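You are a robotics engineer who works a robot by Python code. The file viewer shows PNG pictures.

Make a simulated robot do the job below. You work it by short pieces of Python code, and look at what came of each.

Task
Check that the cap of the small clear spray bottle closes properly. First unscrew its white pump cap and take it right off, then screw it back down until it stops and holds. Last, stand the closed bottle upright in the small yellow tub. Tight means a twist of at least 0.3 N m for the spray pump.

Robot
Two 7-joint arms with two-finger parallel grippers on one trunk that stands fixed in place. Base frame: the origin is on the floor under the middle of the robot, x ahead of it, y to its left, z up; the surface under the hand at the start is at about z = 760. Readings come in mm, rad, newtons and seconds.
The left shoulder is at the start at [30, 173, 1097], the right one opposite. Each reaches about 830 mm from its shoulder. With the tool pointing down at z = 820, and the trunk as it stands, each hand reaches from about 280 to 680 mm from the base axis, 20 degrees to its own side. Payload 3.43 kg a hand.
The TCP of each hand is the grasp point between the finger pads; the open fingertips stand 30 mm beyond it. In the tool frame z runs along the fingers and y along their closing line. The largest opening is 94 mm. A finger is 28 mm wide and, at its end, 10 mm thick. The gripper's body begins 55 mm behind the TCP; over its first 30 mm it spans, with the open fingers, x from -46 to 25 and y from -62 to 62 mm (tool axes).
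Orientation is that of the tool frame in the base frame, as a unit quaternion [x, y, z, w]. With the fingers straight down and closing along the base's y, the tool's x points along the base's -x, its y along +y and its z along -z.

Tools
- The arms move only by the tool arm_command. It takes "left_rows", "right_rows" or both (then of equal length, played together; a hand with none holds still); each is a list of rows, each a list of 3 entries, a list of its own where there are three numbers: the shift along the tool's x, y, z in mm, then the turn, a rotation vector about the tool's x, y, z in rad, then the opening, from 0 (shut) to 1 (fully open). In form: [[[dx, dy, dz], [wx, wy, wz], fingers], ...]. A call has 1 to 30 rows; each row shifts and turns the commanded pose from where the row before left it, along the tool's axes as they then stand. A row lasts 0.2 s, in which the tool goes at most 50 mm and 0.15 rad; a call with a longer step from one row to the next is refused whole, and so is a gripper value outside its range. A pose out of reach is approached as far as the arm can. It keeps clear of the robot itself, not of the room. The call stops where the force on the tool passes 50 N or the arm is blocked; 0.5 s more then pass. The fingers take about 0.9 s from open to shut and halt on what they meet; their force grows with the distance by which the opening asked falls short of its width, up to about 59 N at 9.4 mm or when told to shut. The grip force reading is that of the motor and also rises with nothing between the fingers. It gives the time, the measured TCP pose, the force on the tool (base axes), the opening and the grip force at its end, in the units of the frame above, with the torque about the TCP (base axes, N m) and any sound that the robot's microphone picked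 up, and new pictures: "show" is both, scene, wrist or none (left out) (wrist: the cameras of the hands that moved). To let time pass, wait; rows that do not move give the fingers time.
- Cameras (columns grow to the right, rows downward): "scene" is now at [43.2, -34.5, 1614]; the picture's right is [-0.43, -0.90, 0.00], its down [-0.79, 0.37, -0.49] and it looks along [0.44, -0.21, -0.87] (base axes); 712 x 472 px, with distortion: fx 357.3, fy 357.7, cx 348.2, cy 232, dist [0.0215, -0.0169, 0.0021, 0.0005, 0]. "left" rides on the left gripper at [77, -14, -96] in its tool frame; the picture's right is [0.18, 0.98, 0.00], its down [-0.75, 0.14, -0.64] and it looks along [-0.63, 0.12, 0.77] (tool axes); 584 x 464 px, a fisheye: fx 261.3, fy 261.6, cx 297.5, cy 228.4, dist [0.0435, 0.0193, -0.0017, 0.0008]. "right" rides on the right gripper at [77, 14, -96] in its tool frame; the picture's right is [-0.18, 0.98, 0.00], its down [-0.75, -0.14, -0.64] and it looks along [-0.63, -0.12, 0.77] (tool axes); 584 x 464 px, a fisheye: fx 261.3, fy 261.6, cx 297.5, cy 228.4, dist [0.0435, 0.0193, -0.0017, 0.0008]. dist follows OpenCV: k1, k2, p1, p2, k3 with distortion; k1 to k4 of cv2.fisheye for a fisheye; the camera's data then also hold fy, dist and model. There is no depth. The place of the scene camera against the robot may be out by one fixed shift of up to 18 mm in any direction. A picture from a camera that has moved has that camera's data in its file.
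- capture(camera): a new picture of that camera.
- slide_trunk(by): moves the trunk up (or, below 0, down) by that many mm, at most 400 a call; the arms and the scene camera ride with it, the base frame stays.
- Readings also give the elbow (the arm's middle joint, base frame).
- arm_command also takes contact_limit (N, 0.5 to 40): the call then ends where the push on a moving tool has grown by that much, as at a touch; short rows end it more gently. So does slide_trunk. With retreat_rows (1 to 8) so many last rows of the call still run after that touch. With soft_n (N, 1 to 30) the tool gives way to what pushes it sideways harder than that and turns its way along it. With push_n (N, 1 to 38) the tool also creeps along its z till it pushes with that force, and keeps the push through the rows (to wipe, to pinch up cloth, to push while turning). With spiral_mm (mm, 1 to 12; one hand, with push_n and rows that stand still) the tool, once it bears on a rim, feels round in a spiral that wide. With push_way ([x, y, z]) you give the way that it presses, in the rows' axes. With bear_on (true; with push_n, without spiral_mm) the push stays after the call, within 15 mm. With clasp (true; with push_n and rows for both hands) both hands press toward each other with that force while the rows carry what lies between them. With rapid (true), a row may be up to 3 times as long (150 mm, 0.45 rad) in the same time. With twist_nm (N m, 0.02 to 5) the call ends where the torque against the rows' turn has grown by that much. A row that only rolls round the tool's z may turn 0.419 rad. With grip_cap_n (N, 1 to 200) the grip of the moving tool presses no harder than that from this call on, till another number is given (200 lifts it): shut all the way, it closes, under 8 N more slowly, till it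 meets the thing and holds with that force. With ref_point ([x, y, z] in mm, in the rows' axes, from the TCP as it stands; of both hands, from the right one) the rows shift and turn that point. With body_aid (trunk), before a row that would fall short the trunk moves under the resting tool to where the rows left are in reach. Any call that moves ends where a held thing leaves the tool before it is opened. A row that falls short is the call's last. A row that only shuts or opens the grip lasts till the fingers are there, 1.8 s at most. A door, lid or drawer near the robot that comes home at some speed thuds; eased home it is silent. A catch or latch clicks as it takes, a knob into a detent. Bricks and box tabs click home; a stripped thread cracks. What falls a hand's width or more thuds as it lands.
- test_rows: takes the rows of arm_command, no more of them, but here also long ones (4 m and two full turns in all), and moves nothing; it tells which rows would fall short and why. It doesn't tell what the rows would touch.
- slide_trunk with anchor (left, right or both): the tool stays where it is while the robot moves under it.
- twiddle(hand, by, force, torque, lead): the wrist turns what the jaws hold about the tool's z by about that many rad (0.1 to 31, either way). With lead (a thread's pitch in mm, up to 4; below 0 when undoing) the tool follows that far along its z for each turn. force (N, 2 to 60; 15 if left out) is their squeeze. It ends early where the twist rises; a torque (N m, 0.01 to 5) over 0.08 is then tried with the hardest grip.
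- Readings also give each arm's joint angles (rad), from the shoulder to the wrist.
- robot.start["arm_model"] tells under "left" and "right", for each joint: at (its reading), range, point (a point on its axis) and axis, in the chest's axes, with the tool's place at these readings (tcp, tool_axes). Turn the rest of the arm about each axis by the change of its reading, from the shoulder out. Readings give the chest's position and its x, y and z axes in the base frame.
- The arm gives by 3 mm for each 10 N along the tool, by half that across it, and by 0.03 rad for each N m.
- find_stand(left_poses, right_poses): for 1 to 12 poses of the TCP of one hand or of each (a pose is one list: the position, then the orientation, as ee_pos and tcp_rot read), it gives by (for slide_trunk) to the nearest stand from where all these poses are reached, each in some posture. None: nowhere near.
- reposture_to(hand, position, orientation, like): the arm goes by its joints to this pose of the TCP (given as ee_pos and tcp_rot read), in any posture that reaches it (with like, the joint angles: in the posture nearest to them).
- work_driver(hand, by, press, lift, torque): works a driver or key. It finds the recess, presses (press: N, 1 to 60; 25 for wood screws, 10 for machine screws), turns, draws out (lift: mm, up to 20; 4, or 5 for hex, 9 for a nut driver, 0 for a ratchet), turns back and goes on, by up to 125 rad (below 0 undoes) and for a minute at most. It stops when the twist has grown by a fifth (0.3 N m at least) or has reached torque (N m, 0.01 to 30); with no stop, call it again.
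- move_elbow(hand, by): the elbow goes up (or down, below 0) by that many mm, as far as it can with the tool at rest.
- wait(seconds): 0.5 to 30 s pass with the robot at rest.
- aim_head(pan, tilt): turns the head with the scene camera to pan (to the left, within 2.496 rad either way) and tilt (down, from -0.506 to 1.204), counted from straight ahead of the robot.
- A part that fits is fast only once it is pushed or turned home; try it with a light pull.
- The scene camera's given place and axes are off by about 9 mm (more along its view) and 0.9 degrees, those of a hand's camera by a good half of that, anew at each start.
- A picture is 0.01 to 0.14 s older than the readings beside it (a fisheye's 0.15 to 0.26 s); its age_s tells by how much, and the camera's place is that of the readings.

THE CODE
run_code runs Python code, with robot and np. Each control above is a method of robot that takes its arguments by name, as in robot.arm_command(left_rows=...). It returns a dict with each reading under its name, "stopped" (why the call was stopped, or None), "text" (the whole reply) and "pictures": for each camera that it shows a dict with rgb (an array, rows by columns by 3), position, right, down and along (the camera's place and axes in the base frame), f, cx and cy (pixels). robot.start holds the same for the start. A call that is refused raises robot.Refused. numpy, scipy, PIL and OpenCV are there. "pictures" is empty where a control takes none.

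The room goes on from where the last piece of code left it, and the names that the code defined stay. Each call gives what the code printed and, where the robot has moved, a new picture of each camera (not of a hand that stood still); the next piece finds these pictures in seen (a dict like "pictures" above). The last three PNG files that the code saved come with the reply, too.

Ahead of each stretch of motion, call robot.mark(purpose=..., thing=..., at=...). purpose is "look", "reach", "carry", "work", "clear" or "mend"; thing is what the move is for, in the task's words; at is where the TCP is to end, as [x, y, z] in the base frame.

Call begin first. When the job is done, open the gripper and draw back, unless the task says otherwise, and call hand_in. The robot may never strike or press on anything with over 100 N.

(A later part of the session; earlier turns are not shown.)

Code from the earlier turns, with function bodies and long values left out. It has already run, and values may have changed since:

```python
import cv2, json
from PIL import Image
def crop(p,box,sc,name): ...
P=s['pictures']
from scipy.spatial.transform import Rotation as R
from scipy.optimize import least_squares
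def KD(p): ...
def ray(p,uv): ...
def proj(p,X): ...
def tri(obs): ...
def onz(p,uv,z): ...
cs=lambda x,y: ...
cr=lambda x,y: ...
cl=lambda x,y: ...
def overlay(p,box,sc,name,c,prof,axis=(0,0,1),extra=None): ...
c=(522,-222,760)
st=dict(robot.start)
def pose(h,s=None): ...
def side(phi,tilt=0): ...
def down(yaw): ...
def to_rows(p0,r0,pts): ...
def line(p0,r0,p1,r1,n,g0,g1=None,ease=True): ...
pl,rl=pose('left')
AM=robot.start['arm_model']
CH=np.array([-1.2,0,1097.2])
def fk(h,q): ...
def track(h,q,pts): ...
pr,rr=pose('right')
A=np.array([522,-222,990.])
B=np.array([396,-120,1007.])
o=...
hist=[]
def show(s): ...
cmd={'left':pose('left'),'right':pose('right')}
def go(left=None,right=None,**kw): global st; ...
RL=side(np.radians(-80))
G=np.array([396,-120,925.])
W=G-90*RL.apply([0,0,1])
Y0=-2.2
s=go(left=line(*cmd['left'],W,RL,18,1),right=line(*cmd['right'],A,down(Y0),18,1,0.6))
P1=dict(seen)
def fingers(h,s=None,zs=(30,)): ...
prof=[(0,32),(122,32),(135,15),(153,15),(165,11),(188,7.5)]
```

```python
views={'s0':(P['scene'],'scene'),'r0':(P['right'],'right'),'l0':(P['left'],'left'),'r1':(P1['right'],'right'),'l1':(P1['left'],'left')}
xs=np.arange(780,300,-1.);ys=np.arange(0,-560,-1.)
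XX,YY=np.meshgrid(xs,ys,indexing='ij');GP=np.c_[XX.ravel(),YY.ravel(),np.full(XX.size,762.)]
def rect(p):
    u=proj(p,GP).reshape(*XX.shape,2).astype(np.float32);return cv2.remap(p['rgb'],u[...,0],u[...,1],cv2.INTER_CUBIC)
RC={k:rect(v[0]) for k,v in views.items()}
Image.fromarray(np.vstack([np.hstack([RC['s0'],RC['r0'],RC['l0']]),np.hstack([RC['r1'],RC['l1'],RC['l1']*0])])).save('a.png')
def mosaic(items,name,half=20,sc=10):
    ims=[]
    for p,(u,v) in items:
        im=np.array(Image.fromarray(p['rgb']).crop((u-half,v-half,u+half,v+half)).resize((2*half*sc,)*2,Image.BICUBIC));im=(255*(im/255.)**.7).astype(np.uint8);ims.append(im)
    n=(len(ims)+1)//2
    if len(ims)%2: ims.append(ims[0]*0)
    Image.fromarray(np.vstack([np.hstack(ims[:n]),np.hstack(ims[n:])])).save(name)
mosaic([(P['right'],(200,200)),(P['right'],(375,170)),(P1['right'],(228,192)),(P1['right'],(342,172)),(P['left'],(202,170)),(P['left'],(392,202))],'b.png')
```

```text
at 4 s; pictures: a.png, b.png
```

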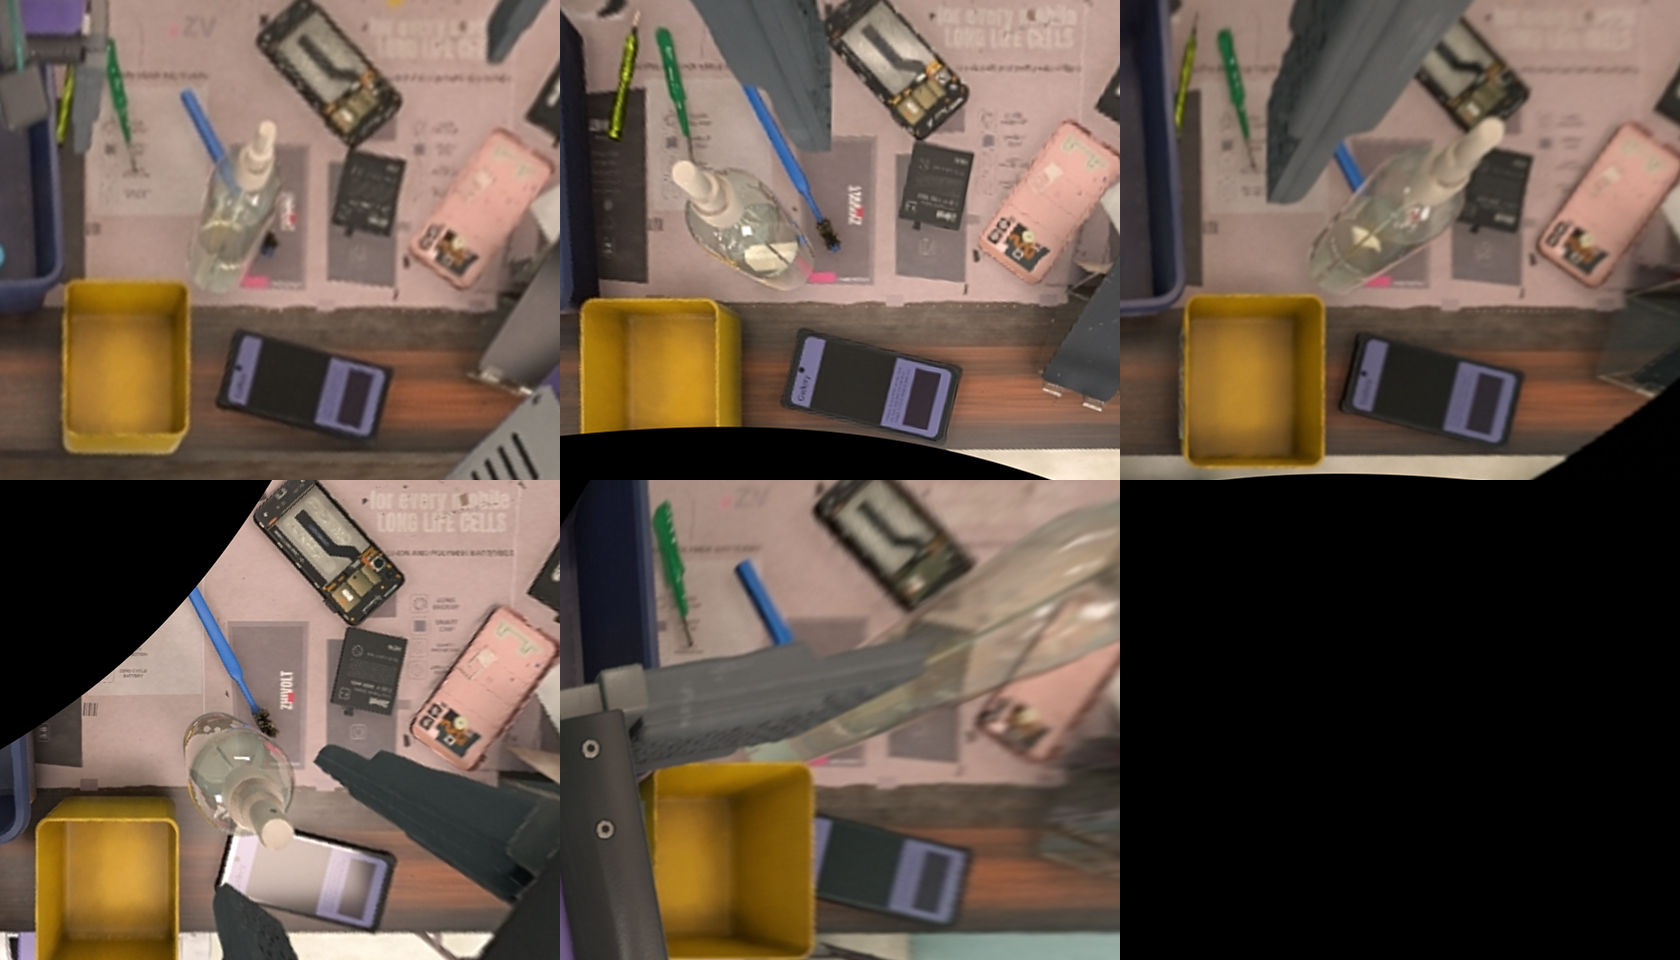

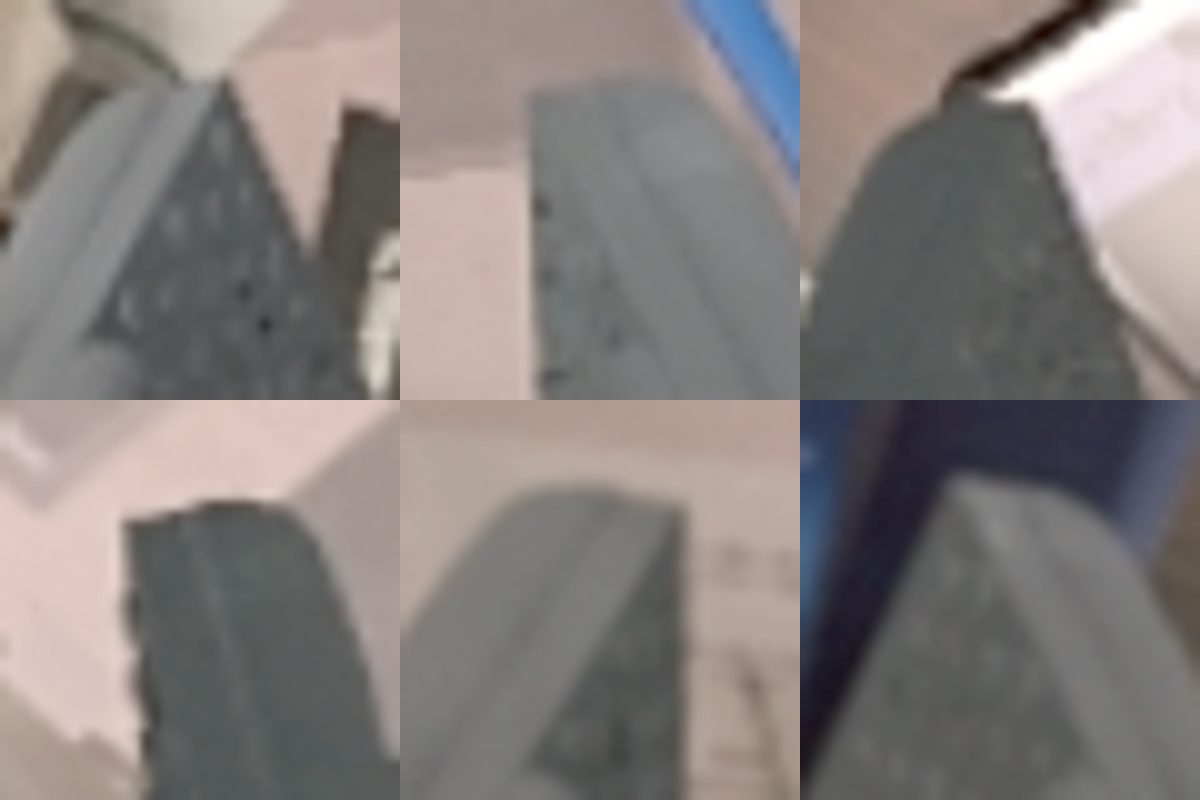

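```python
GR={k:cv2.GaussianBlur(cv2.cvtColor(v,cv2.COLOR_RGB2GRAY),(0,0),1.0).astype(np.float32) for k,v in RC.items()}
tracks=[]
for ref in('r0','l0'):
    cs_=cv2.goodFeaturesToTrack(GR[ref],160,0.01,12)[:,0].astype(int)
    for j,i in cs_:
        h=11;m=14
        if min(i,j)<h+m or i>=480-h-m or j>=560-h-m: continue
        T=GR[ref][i-h:i+h+1,j-h:j+h+1];tr={ref:proj(views[ref][0],[780-i,-j,762])[0]}
        for k in('s0','r0','l0','r1'):
            if k==ref: continue
            M=cv2.matchTemplate(GR[k][i-h-m:i+h+m+1,j-h-m:j+h+m+1],T,cv2.TM_CCOEFF_NORMED);_,mx,_,(b,a)=cv2.minMaxLoc(M)
            if mx<.93 or min(a,b)<1 or max(a,b)>2*m-1: continue
            da=.5*(M[a-1,b]-M[a+1,b])/(M[a-1,b]+M[a+1,b]-2*mx);db=.5*(M[a,b-1]-M[a,b+1])/(M[a,b-1]+M[a,b+1]-2*mx)
            tr[k]=proj(views[k][0],[780-(i+a-m+da),-(j+b-m+db),762])[0]
        if len(tr)>=3: tracks.append(tr)
cr1=lambda x,y:(205+x/6-.5,70+y/6-.5); cl1=lambda x,y:(155+x/7-.5,20+y/7-.5)
tracks=[{'s0':cs(361,212),'r0':cr(532,607),'l0':cl(209,659),'r1':cr1(449,668),'l1':cl1(377,378)}]+tracks
print(len(tracks))
def adj(p,d):
    M=np.array([p['right'],p['down'],p['along']]).T;M2=M@R.from_rotvec(d[3:]).as_matrix()
    return {**p,'position':p['position']+M@d[:3],'right':M2[:,0],'down':M2[:,1],'along':M2[:,2]}
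mz=lambda u,v,x,y:(u-20+x/10-.5,v-20+y/10-.5)
s1=dict(st)
fo=[('r0',robot.start,'right',-1,mz(200,200,228,78)),('r0',robot.start,'right',1,mz(375,170,127,97)),('r1',s1,'right',-1,mz(228,192,232,101)),('r1',s1,'right',1,mz(342,172,123,122)),('l0',robot.start,'left',-1,mz(202,170,286,103)),('l0',robot.start,'left',1,mz(392,202,152,75))]
X0=np.array([tri([(views[k][0],u) for k,u in t.items()])[0] for t in tracks])
idx={k:[i for i,t in enumerate(tracks) if k in t] for k in views};uv={k:np.array([tracks[i][k] for i in idx[k]]) for k in views}
CI={'scene':0,'right':6,'left':12}
def res(x):
    X=x[20:].reshape(-1,3);o=[];V={k:adj(v[0],x[CI[v[1]]:CI[v[1]]+6]) for k,v in views.items()}
    for k in views:
        e=(proj(V[k],X[idx[k]])-uv[k])/.5;e[0]*=1.5;o.append(e.ravel())
    for k,s_,h,sy,u in fo:
        p,r=pose(h,s_);o.append((proj(V[k],p+r.apply([x[18],sy*s_[h+'_grip_width']/2,x[19]]))[0]-u)/.5)
    o+= [x[0:3]/9,x[3:6]/.015,x[6:9]/4,x[9:12]/.007,x[12:15]/4,x[15:18]/.007,[(x[18]-13)/1.5,(x[19]-29)/1.5]]
    return np.concatenate(o)
sol=least_squares(res,np.r_[np.zeros(18),13,29,X0.ravel()],loss='soft_l1',x_scale='jac',max_nfev=40)
x=sol.x;CAL={k:x[i:i+6] for k,i in CI.items()};print(CAL,x[18:20],'top',x[20:23],'rms',np.sqrt(np.mean(sol.fun**2)),sol.fun[-32:-20])
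print(np.percentile(x[20:].reshape(-1,3)[:,2],[5,15,30,50,75]))
cal=lambda pics,k:adj(pics[k],CAL[k])
top=x[20:23];c=(top[0],top[1],760)
prof=[(0,32),(122,32),(135,15.5),(154,15.5),(168,11),(top[2]-760,7.5)]
overlay(cal(P1,'right'),(205,70,375,240),6,'b.png',c,prof,extra=fingers('right'));overlay(cal(P1,'left'),(155,20,275,170),7,'c.png',c,prof,extra=fingers('right'))
```

```text
87
{'scene': array([ 10.734,   4.397, -19.443,   0.006,  -0.01 ,  -0.004]), 'right': array([ 6.808, -1.244, -2.585, -0.   , -0.005, -0.002]), 'left': array([-1.812, -1.636,  4.822, -0.005,  0.001,  0.001])} [13.731 27.778] top [ 520.979 -217.781  949.794] rms 0.998595817437017 [ 0.666  0.213  1.949 -0.175 -0.183 -0.333 -3.434  0.503 -0.032 -0.614 -0.383  0.3  ]
[757.911 758.907 759.845 760.871 764.744]
at 4 s; pictures: b.png, c.png
```

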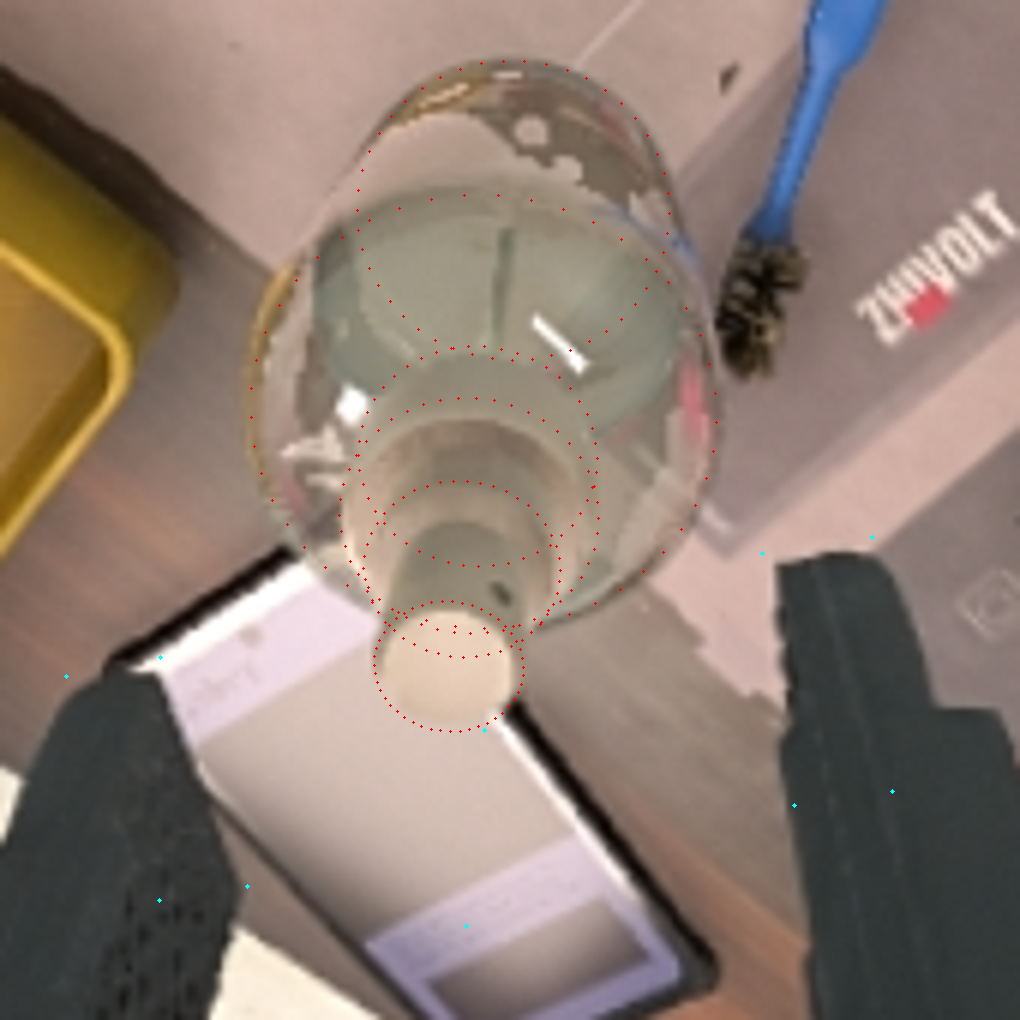

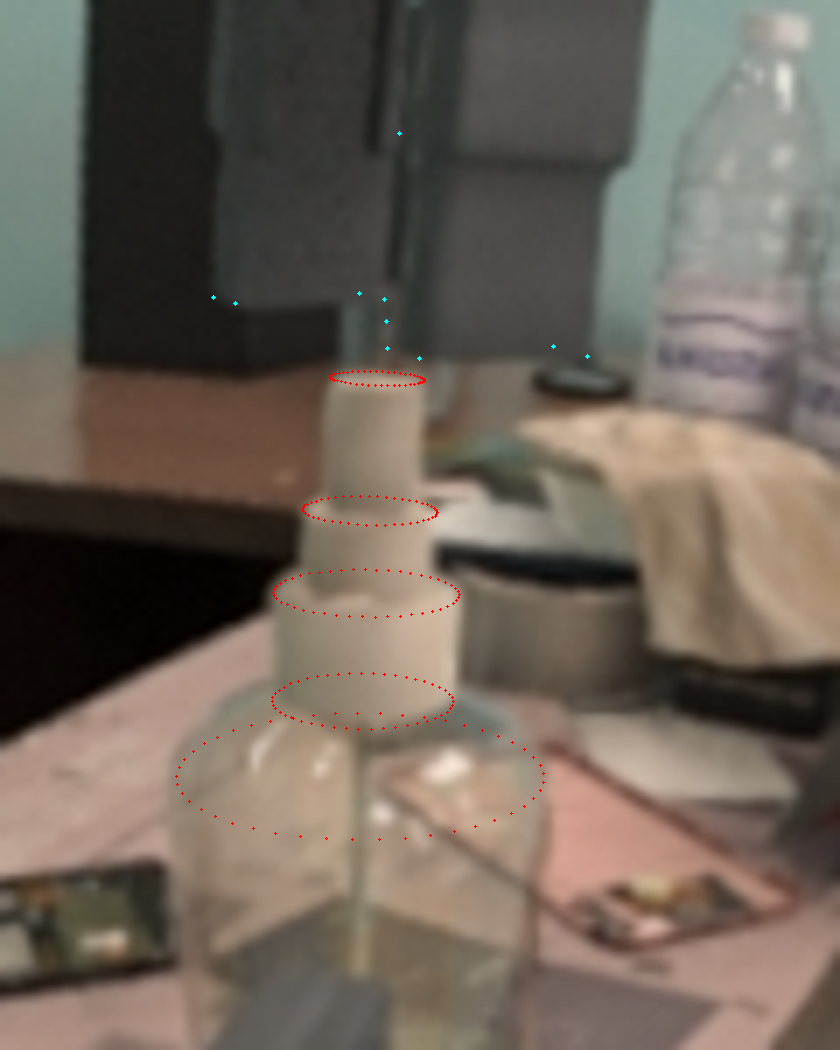

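```python
C0=np.array([520.7,-218.0,929.5])
robot.mark(purpose='reach',thing='white pump cap',at=C0.tolist())
pts=line(*cmd['right'],C0,down(Y0),7,0.6,0.46)
s=go(right=pts+[(C0,down(Y0),0.0)],grip_cap_n=50)
show(st)
P2={k:robot.capture(camera=k)['pictures'][k] for k in('left','right')}
overlay(cal(P2,'right'),(190,100,390,330),5,'b.png',c,prof,extra=fingers('right'));overlay(cal(P2,'left'),(155,20,275,170),7,'c.png',c,prof,extra=fingers('right'))
```

```text
stopped: None
left [380.2 -31.1 923.7] z [ 0.179 -0.984  0.002] x [-0.002  0.002  1.   ] F [0.1, -0.3, 0.3] M [0.01, -0.03, 0.02] w 94.1 g 0.1 q [0.579, 1.11, 0.422, 2.147, 1.396, 0.846, -0.073]
right [ 521.1 -217.4  927.7] z [ 0.002  0.001 -1.   ] x [0.59  0.807 0.002] F [-0.2, -0.9, 0.0] M [-0.01, -0.03, 0.02] w 29.6 g 46.3 q [-0.209, 0.77, -0.4, 1.546, -0.099, 0.841, 2.183]
at 7 s; pictures: scene, right, left, b.png, c.png
```

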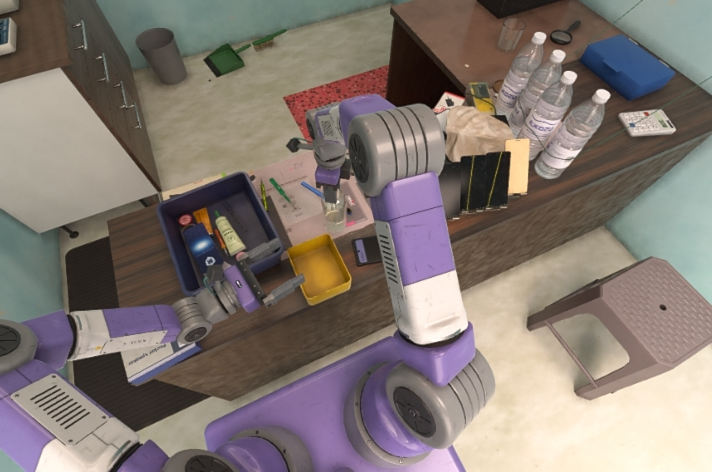

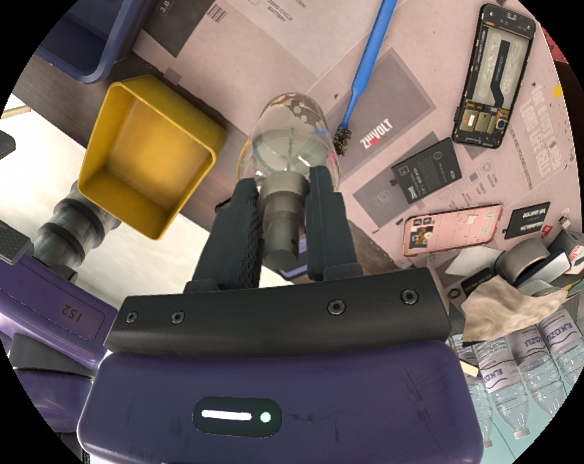

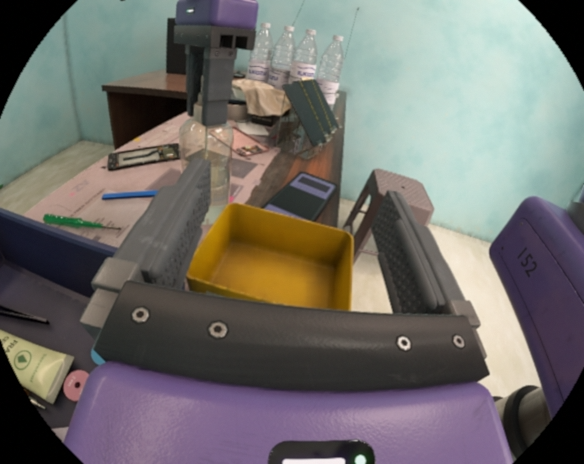

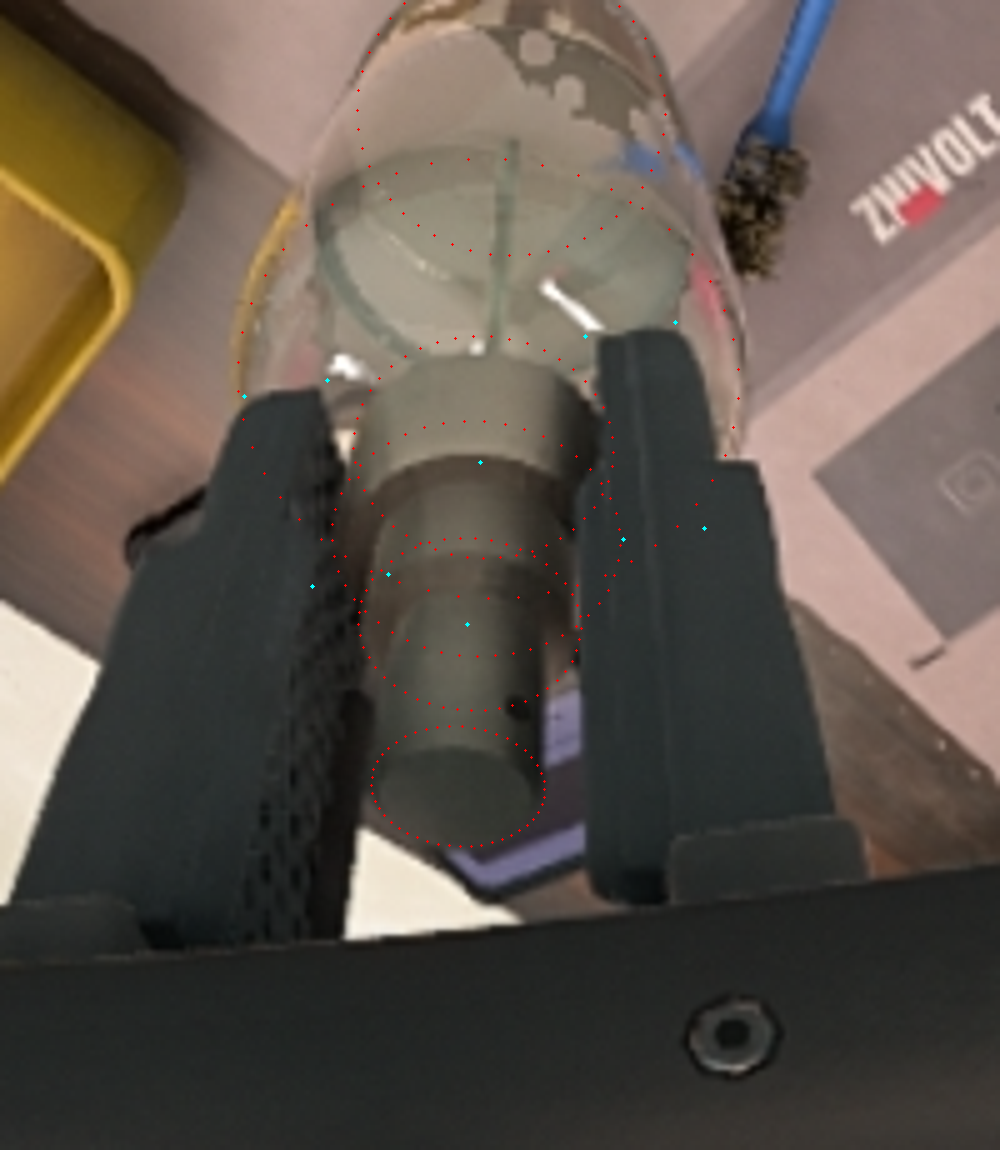

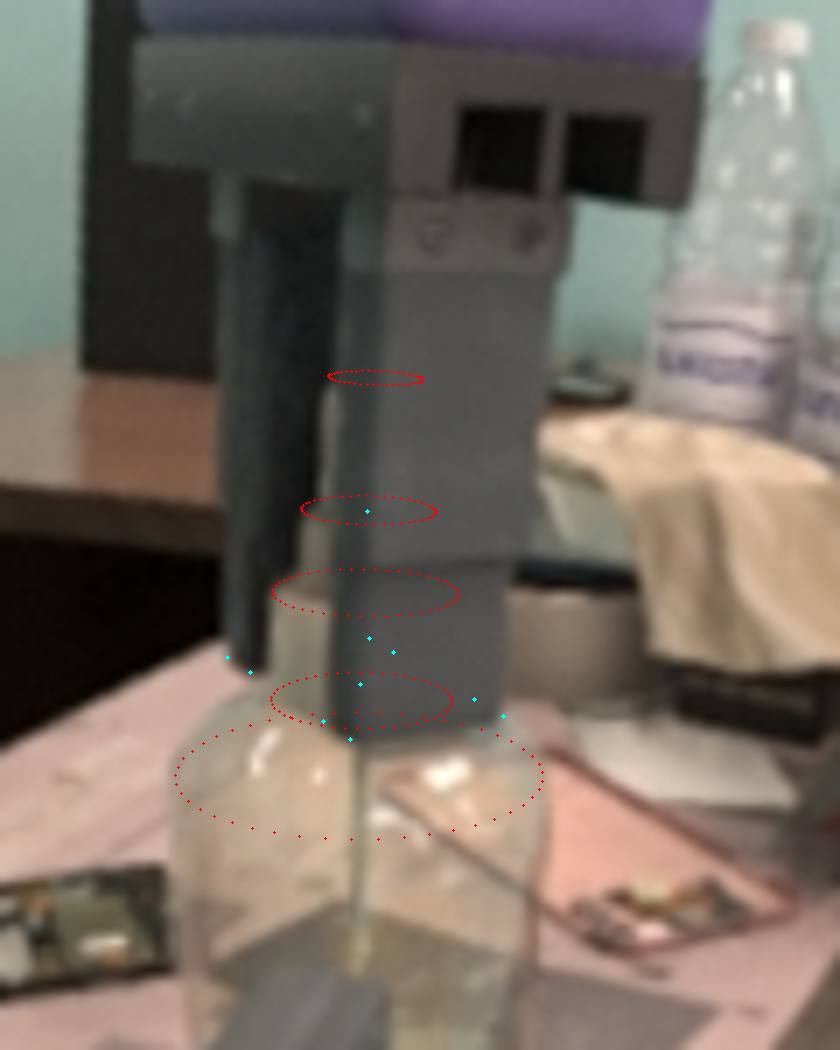

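```python
Sc,Rc,Lc,R1c,L1c,R2c=cal(P,'scene'),cal(P,'right'),cal(P,'left'),cal(P1,'right'),cal(P1,'left'),cal(P2,'right')
T=[tri([(Sc,cs(340,468)),(Rc,cr(462,212)),(Lc,cl(618,230)),(L1c,(233,203)),(R1c,(225,129))]),
tri([(Sc,cs(137,550)),(Rc,cr(840,205)),(Lc,(258,115)),(L1c,(189,275)),(R1c,(141,69))]),
tri([(Sc,cs(456,700)),(Lc,(186,6)),(L1c,(353,234)),(R1c,(171,206))]),
tri([(Sc,cs(238,797)),(Lc,(273,14)),(R1c,(102,160))])]
for t in T: print(t)
TC=np.mean([t[0] for t in T],0);print(TC)
```

```text
(array([ 467.29 , -175.099,  817.495]), [1.1, 1.4, 1.2, 3.2, 0.5])
(array([465.637, -61.53 , 818.401]), [2.4, 2.4, 0.9, 4.1, 0.3])
(array([ 324.311, -176.125,  815.126]), [2.0, 0.8, 4.2, 2.4])
(array([325.836, -61.545, 815.075]), [1.2, 0.4, 0.8])
[ 395.769 -118.575  816.524]
at 7 s; pictures: none, as the robot has not moved
```

```python
def bez(ps,n):
    ps=[np.array(p,float) for p in ps];t=np.linspace(0,1,400)[:,None]
    q=[np.tile(p,(400,1)) for p in ps]
    while len(q)>1: q=[(1-t)*a+t*b for a,b in zip(q,q[1:])]
    q=q[0];d=np.r_[0,np.cumsum(np.linalg.norm(np.diff(q,axis=0),axis=1))]
    v=np.ones(n);v[0]=v[-1]=.35;v[1]=v[-2]=.75;s=np.cumsum(v)/v.sum()*d[-1]
    return [np.array([np.interp(u,d,q[:,i]) for i in range(3)]) for u in s]
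B=np.array([396,-120,1011.])
path=bez([C0,C0+[0,0,70],C0+[0,0,95],C0+[-20,15,90],B],13)
print(np.array(path))
robot.mark(purpose='carry',thing='small clear spray bottle',at=B.tolist())
s=go(right=[(p,down(Y0),0) for p in path]);show(st)
if not s['stopped']:
    robot.mark(purpose='reach',thing='body of the small clear spray bottle',at=G.tolist())
    s=go(left=line(*cmd['left'],G,RL,7,1,0.88));show(st)
```

```text
[[ 520.699 -217.999  936.66 ]
 [ 520.644 -217.957  952.003]
 [ 520.141 -217.576  972.449]
 [ 517.813 -215.792  992.658]
 [ 509.049 -209.013 1009.314]
 [ 493.824 -197.143 1015.524]
 [ 477.755 -184.551 1016.623]
 [ 461.679 -171.911 1016.144]
 [ 445.635 -159.264 1015.082]
 [ 429.612 -146.609 1013.801]
 [ 413.602 -133.944 1012.458]
 [ 401.6   -124.438 1011.458]
 [ 396.    -120.    1011.   ]]
stopped: None
left [380.3 -31.2 923.7] z [ 0.177 -0.984  0.004] x [-0.002  0.004  1.   ] F [-0.3, 0.5, 0.2] M [0.03, 0.02, 0.0] w 94.1 g 0.1 q [0.579, 1.108, 0.422, 2.147, 1.396, 0.846, -0.073]
right [ 394.9 -120.5 1009.1] z [ 0.002  0.001 -1.   ] x [0.59  0.807 0.002] F [-0.9, 0.1, -2.3] M [-0.06, 0.04, -0.02] w 29.6 g 46.5 q [-0.606, 0.398, -0.433, 2.033, -0.244, 0.829, 2.569]
stopped: None
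left [ 396.8 -121.5  925.8] z [ 0.175 -0.985  0.004] x [-0.     0.004  1.   ] F [0.2, 0.5, 0.0] M [0.01, -0.02, -0.02] w 83.1 g 0.0 q [0.419, 1.26, 0.529, 2.046, 1.623, 0.73, -0.199]
right [ 394.9 -120.8 1009.5] z [ 0.002  0.001 -1.   ] x [0.59  0.807 0.002] F [-0.1, 0.7, -2.6] M [0.01, -0.03, 0.0] w 29.6 g 46.1 q [-0.606, 0.398, -0.433, 2.033, -0.244, 0.831, 2.569]
at 12 s; pictures: scene, right, left
```

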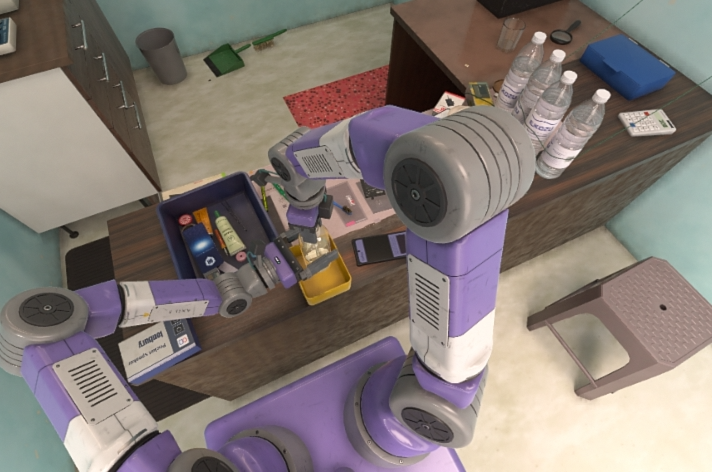

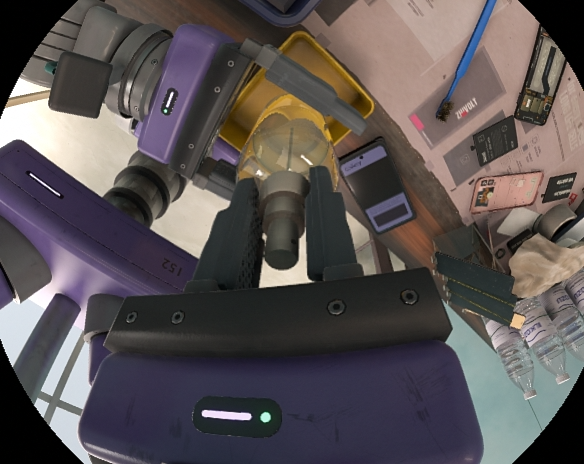

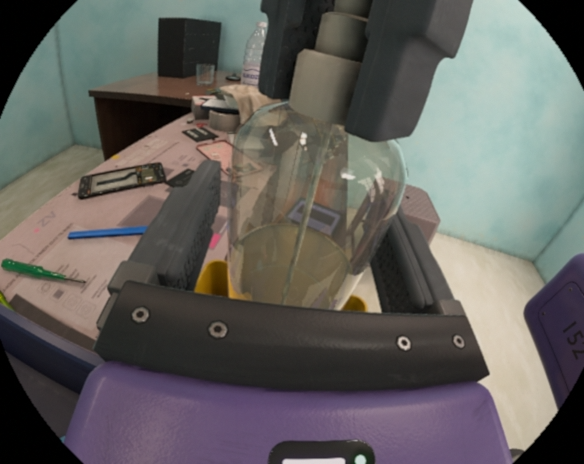

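```python
P3=dict(seen)
prof=[(0,32),(85,32),(122,32),(135.5,15.3),(154,15.3),(167.5,11),(190,7.5)]
c3=(394.8,-121.2,760+81.8)
overlay(cal(P3,'left'),(170,0,470,320),3,'c.png',c3,prof,extra=np.r_[fingers('right'),fingers('left')])
overlay(cal(P3,'right'),(170,20,400,280),4,'b.png',c3,prof,extra=np.r_[fingers('left')])
```

```text
at 12 s; pictures: c.png, b.png
```

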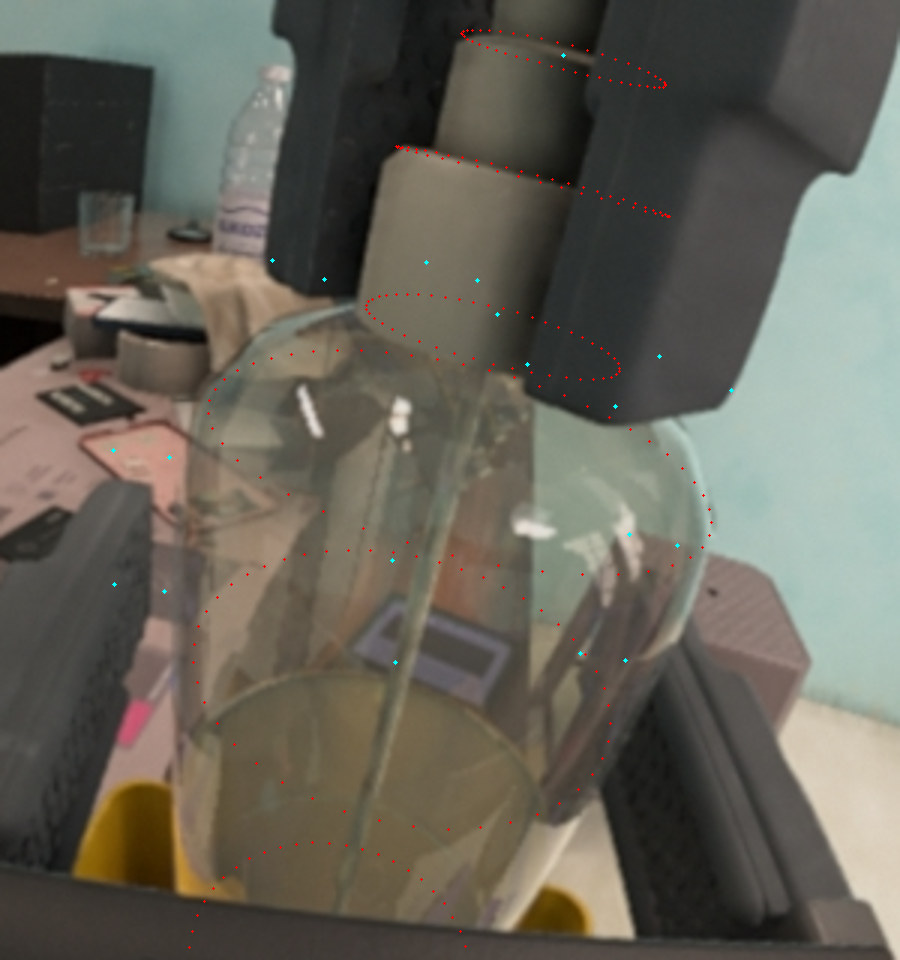

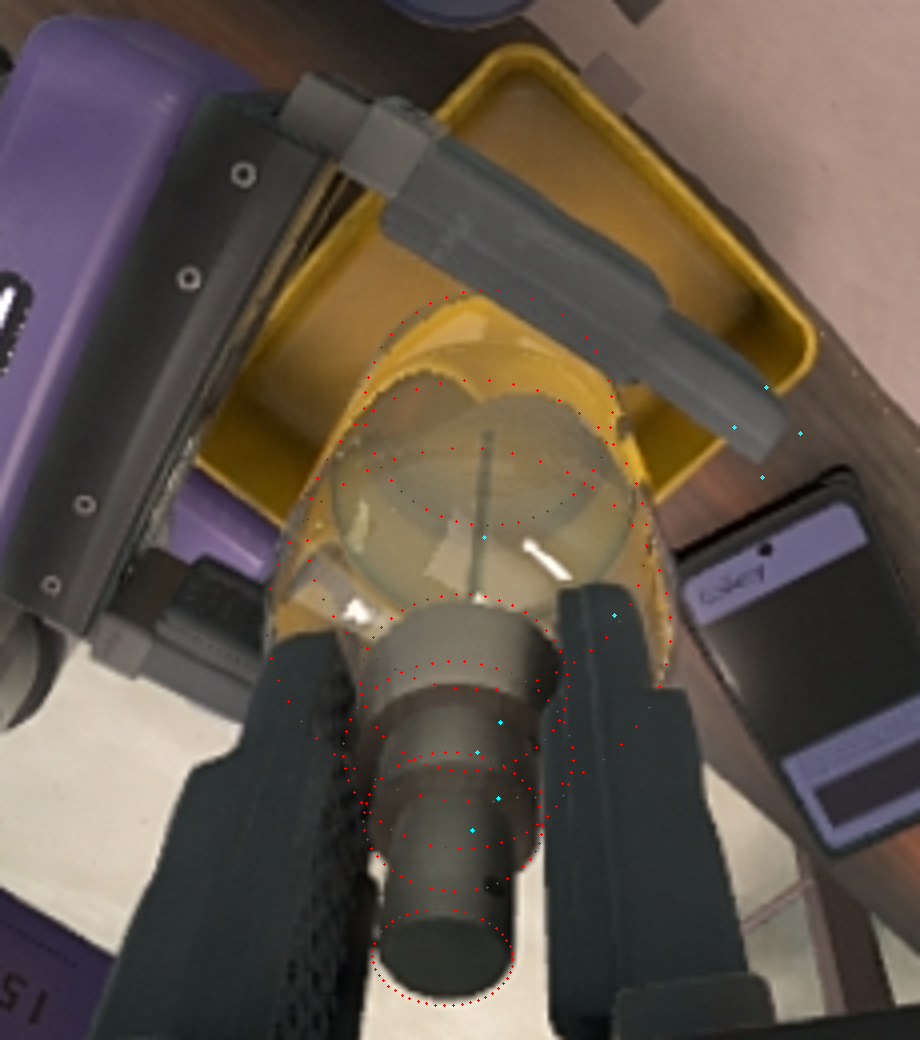

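```python
G=G+[-1.0,0,0]
robot.mark(purpose='reach',thing='body of the small clear spray bottle',at=G.tolist())
s=go(left=[(G,RL,0.82),(G,RL,0.0)],grip_cap_n=45);show(st);print(s['text'])
```

```text
stopped: None
left [ 395.2 -120.8  925.1] z [ 0.172 -0.985  0.005] x [-0.001  0.005  1.   ] F [-1.2, -0.9, -0.4] M [-0.01, 0.01, 0.02] w 71.0 g 40.3 q [0.419, 1.26, 0.527, 2.049, 1.625, 0.731, -0.204]
right [ 395.3 -120.7 1009.6] z [ 0.004  0.    -1.   ] x [0.59  0.807 0.003] F [1.1, 0.5, -1.6] M [0.06, -0.14, 0.0] w 29.6 g 46.1 q [-0.606, 0.396, -0.435, 2.035, -0.246, 0.827, 2.571]
clock: 13.0
left_ee_pos: [395.2, -120.8, 925.1]
left_tcp_rot: [0.54, -0.454, 0.543, 0.456]
left_force: [-1.2, -0.9, -0.4]
left_moment: [-0.01, 0.01, 0.02]
left_grip_width: 71.0
left_grip_force: 40.3
left_joint angles: [0.419, 1.26, 0.527, 2.049, 1.625, 0.731, -0.204]
left_elbow: [323.8, 303.4, 1125.5]
right_ee_pos: [395.3, -120.7, 1009.6]
right_tcp_rot: [0.892, 0.453, 0.002, 0.001]
right_force: [1.1, 0.5, -1.6]
right_moment: [0.06, -0.14, 0.0]
right_grip_width: 29.6
right_grip_force: 46.1
right_joint angles: [-0.606, 0.396, -0.435, 2.035, -0.246, 0.827, 2.571]
right_elbow: [161.1, -198.9, 1387.5]
left joints allow a turn about the tool's z of: [2.793, -3.142]
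trunk travel left (down, up): [-214.0, 196.0]
chest position: [-1.1, 0.0, 1096.7]
chest axes: [[1.0, 0.0, -0.0001], [0.0, 1.0, 0.0], [0.0001, 0.0, 1.0]]
head pan, tilt: [-0.44, 1.059]
at 13 s; pictures: scene, left
```

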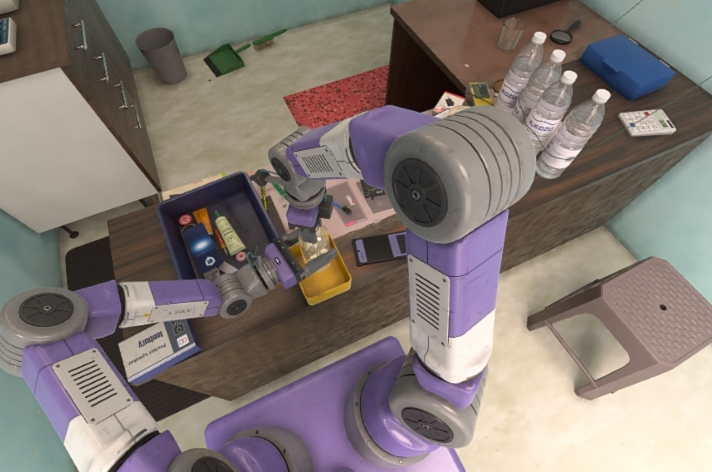

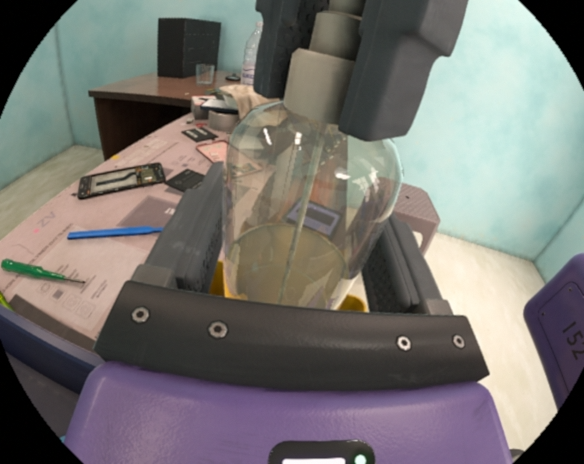

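```python
yaw=Y0
def turn(steps,lead=3.0,dxy=(0,0),dz=0,g=0,**kw):
    global yaw
    p=cmd['right'][0].copy();pts=[];y=yaw;tot=sum(steps)
    for a in steps:
        y+=a;p=p+np.array([dxy[0]*a/tot,dxy[1]*a/tot,a*lead/2/np.pi+dz*a/tot]);pts.append((p,down(y),g))
    s=go(right=pts,**kw)
    if s['stopped']:
        ym=(pose('right')[1]*down(0).inv()).as_rotvec()[2];mid=(yaw+y)/2;y=ym+2*np.pi*round((mid-ym)/2/np.pi)
    yaw=y;return s
robot.mark(purpose='work',thing='unscrew the white pump cap',at=(B+[0,0,3]).tolist())
s=turn([.08,.12,.15,.15,.25,.35,.35,.25]);print(s['text']);show(st)
```

```text
clock: 15.0
left_ee_pos: [394.9, -118.9, 924.5]
left_tcp_rot: [0.54, -0.452, 0.546, 0.454]
left_force: [-1.7, 3.8, 0.1]
left_moment: [-0.08, -0.12, 0.03]
left_grip_width: 69.4
left_grip_force: 46.1
left_joint angles: [0.426, 1.26, 0.525, 2.053, 1.627, 0.737, -0.213]
left_elbow: [327.0, 302.8, 1119.7]
right_ee_pos: [394.2, -121.4, 1009.8]
right_tcp_rot: [0.245, 0.969, -0.004, 0.002]
right_force: [1.0, -3.3, -2.6]
right_moment: [-0.23, 0.04, -0.04]
right_grip_width: 29.7
right_grip_force: 46.0
right_joint angles: [-0.333, 0.367, -0.101, 2.033, -0.415, 0.871, 1.023]
right_elbow: [171.7, -230.4, 1384.1]
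right joints allow a turn about the tool's z of: [3.316, -4.712]
trunk travel left (down, up): [-214.0, 196.0]
chest position: [-1.2, -0.1, 1096.7]
chest axes: [[1.0, 0.0, 0.0001], [0.0, 1.0, 0.0001], [-0.0001, -0.0001, 1.0]]
head pan, tilt: [-0.44, 1.059]
stopped: None
left [ 394.9 -118.9  924.5] z [ 0.179 -0.984  0.008] x [-0.005  0.008  1.   ] F [-1.7, 3.8, 0.1] M [-0.08, -0.12, 0.03] w 69.4 g 46.1 q [0.426, 1.26, 0.525, 2.053, 1.627, 0.737, -0.213]
right [ 394.2 -121.4 1009.8] z [ 0.002 -0.009 -1.   ] x [-0.88   0.475 -0.006] F [1.0, -3.3, -2.6] M [-0.23, 0.04, -0.04] w 29.7 g 46.0 q [-0.333, 0.367, -0.101, 2.033, -0.415, 0.871, 1.023]
at 15 s; pictures: scene, right, left
```

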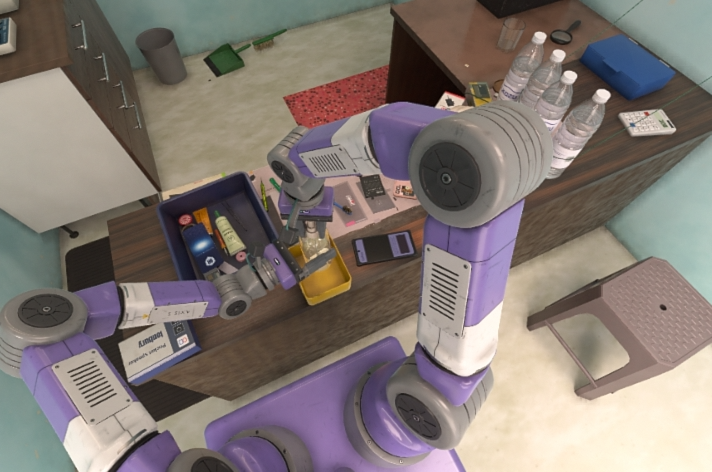

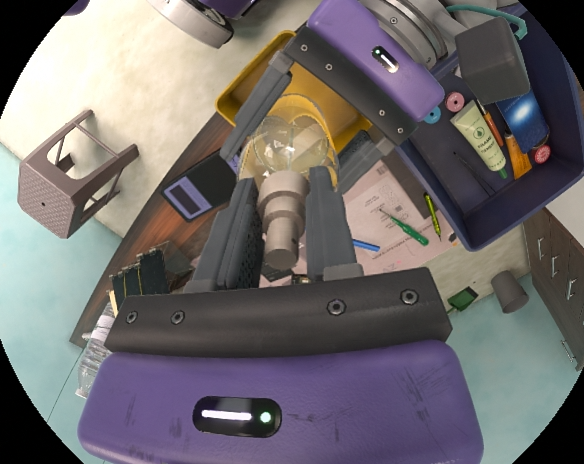

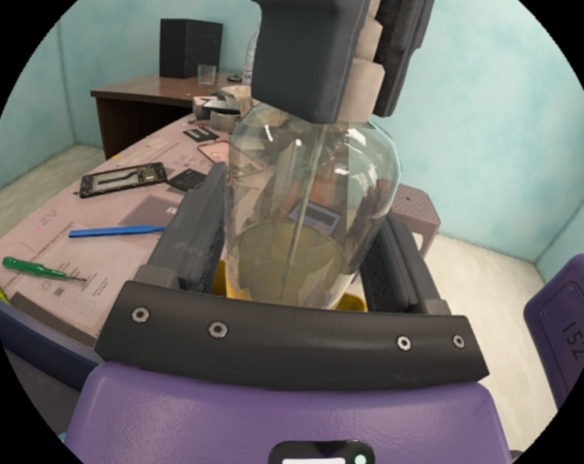

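```python
P4=dict(seen)
s=turn([.25,.4,.4,.4,.4,.4,.4,.25],dxy=(0.5,-1.6));print(s['text']);show(st);print(yaw-Y0,cmd['right'][0])
```

```text
clock: 17.1
left_ee_pos: [394.8, -119.1, 924.5]
left_tcp_rot: [0.542, -0.452, 0.544, 0.454]
left_force: [-2.6, 1.9, 1.3]
left_moment: [0.02, -0.03, 0.0]
left_grip_width: 69.4
left_grip_force: 46.4
left_joint angles: [0.424, 1.258, 0.527, 2.054, 1.63, 0.731, -0.213]
left_elbow: [323.6, 303.4, 1122.0]
right_ee_pos: [395.5, -121.6, 1013.0]
right_tcp_rot: [0.932, -0.363, 0.003, 0.002]
right_force: [2.9, -3.3, -2.9]
right_moment: [-0.33, -0.15, 0.0]
right_grip_width: 29.7
right_grip_force: 45.8
right_joint angles: [0.134, 0.396, 0.454, 2.03, -0.637, 0.969, -1.679]
right_elbow: [183.0, -277.4, 1361.9]
right joints allow a turn about the tool's z of: [6.283, -1.745]
trunk travel left (down, up): [-214.0, 196.0]
chest position: [-1.2, 0.1, 1097.0]
chest axes: [[1.0, 0.0, 0.0], [0.0, 1.0, -0.0001], [0.0, 0.0001, 1.0]]
head pan, tilt: [-0.44, 1.059]
stopped: None
left [ 394.8 -119.1  924.5] z [ 0.179 -0.984  0.004] x [-0.     0.004  1.   ] F [-2.6, 1.9, 1.3] M [0.02, -0.03, 0.0] w 69.4 g 46.4 q [0.424, 1.258, 0.527, 2.054, 1.63, 0.731, -0.213]
right [ 395.5 -121.6 1013. ] z [ 0.004 -0.006 -1.   ] x [ 0.737 -0.676  0.007] F [2.9, -3.3, -2.9] M [-0.33, -0.15, 0.0] w 29.7 g 45.8 q [0.134, 0.396, 0.454, 2.03, -0.637, 0.969, -1.679]
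4.6 [ 396.5   -121.6   1013.196]
at 17 s; pictures: scene, right, left
```

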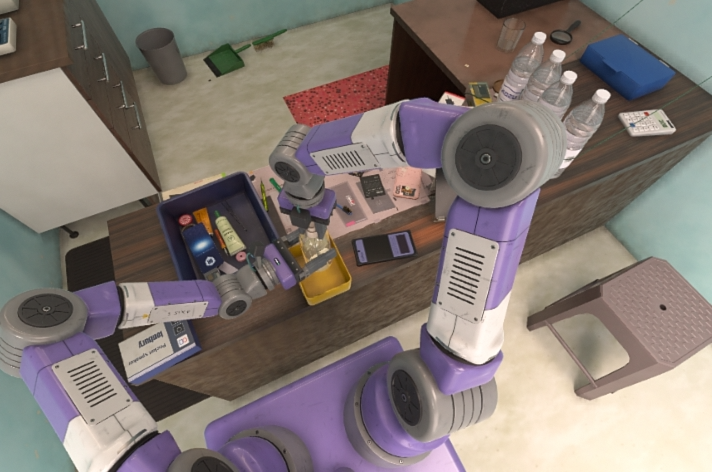

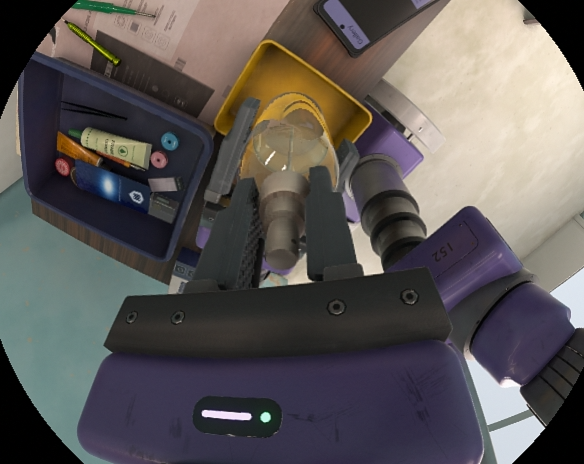

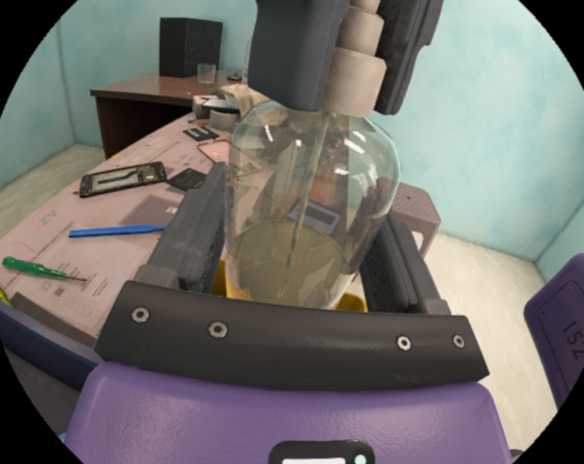

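```python
P5=dict(seen)
s=turn([.25,.4,.4,.3,.15],lead=4,dxy=(1.5,-1.5),dz=1.0);print(s['text']);show(st);print(yaw-Y0,cmd['right'][0])
P6={k:robot.capture(camera=k)['pictures'][k] for k in('left',)}
def strip(ps,box,sc,name):
    Image.fromarray(np.hstack([np.array(Image.fromarray(p['rgb']).crop(box).resize(((box[2]-box[0])*sc,(box[3]-box[1])*sc),Image.BICUBIC)) for p in ps])).save(name)
strip([P3['left'],P6['left']],(220,0,420,320),4,'a.png')
```

```text
clock: 18.6
left_ee_pos: [394.9, -120.8, 923.7]
left_tcp_rot: [0.543, -0.453, 0.542, 0.454]
left_force: [0.1, -0.3, 1.7]
left_moment: [0.2, 0.08, 0.05]
left_grip_width: 69.4
left_grip_force: 46.2
left_joint angles: [0.421, 1.258, 0.529, 2.053, 1.637, 0.726, -0.211]
left_elbow: [326.2, 304.7, 1126.3]
right_ee_pos: [396.7, -123.4, 1013.9]
right_tcp_rot: [0.929, 0.371, -0.002, 0.001]
right_force: [0.3, -0.5, -4.4]
right_moment: [-0.27, -0.11, -0.04]
right_grip_width: 29.7
right_grip_force: 45.8
right_joint angles: [0.489, 0.522, 0.908, 2.023, -0.838, 1.115, -3.012]
right_elbow: [201.1, -323.1, 1330.2]
right joints allow a turn about the tool's z of: [6.283, -0.175]
trunk travel left (down, up): [-214.0, 196.0]
chest position: [-1.1, -0.2, 1097.2]
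chest axes: [[1.0, 0.0, -0.0001], [0.0, 1.0, 0.0003], [0.0001, -0.0003, 1.0]]
head pan, tilt: [-0.44, 1.059]
stopped: None
left [ 394.9 -120.8  923.7] z [ 0.177 -0.984 -0.   ] x [0.002 0.    1.   ] F [0.1, -0.3, 1.7] M [0.2, 0.08, 0.05] w 69.4 g 46.2 q [0.421, 1.258, 0.529, 2.053, 1.637, 0.726, -0.211]
right [ 396.7 -123.4 1013.9] z [-0.003 -0.003 -1.   ] x [ 0.725  0.689 -0.004] F [0.3, -0.5, -4.4] M [-0.27, -0.11, -0.04] w 29.7 g 45.8 q [0.489, 0.522, 0.908, 2.023, -0.838, 1.115, -3.012]
6.1 [ 398.    -123.1   1015.151]
at 19 s; pictures: scene, right, left, a.png
```

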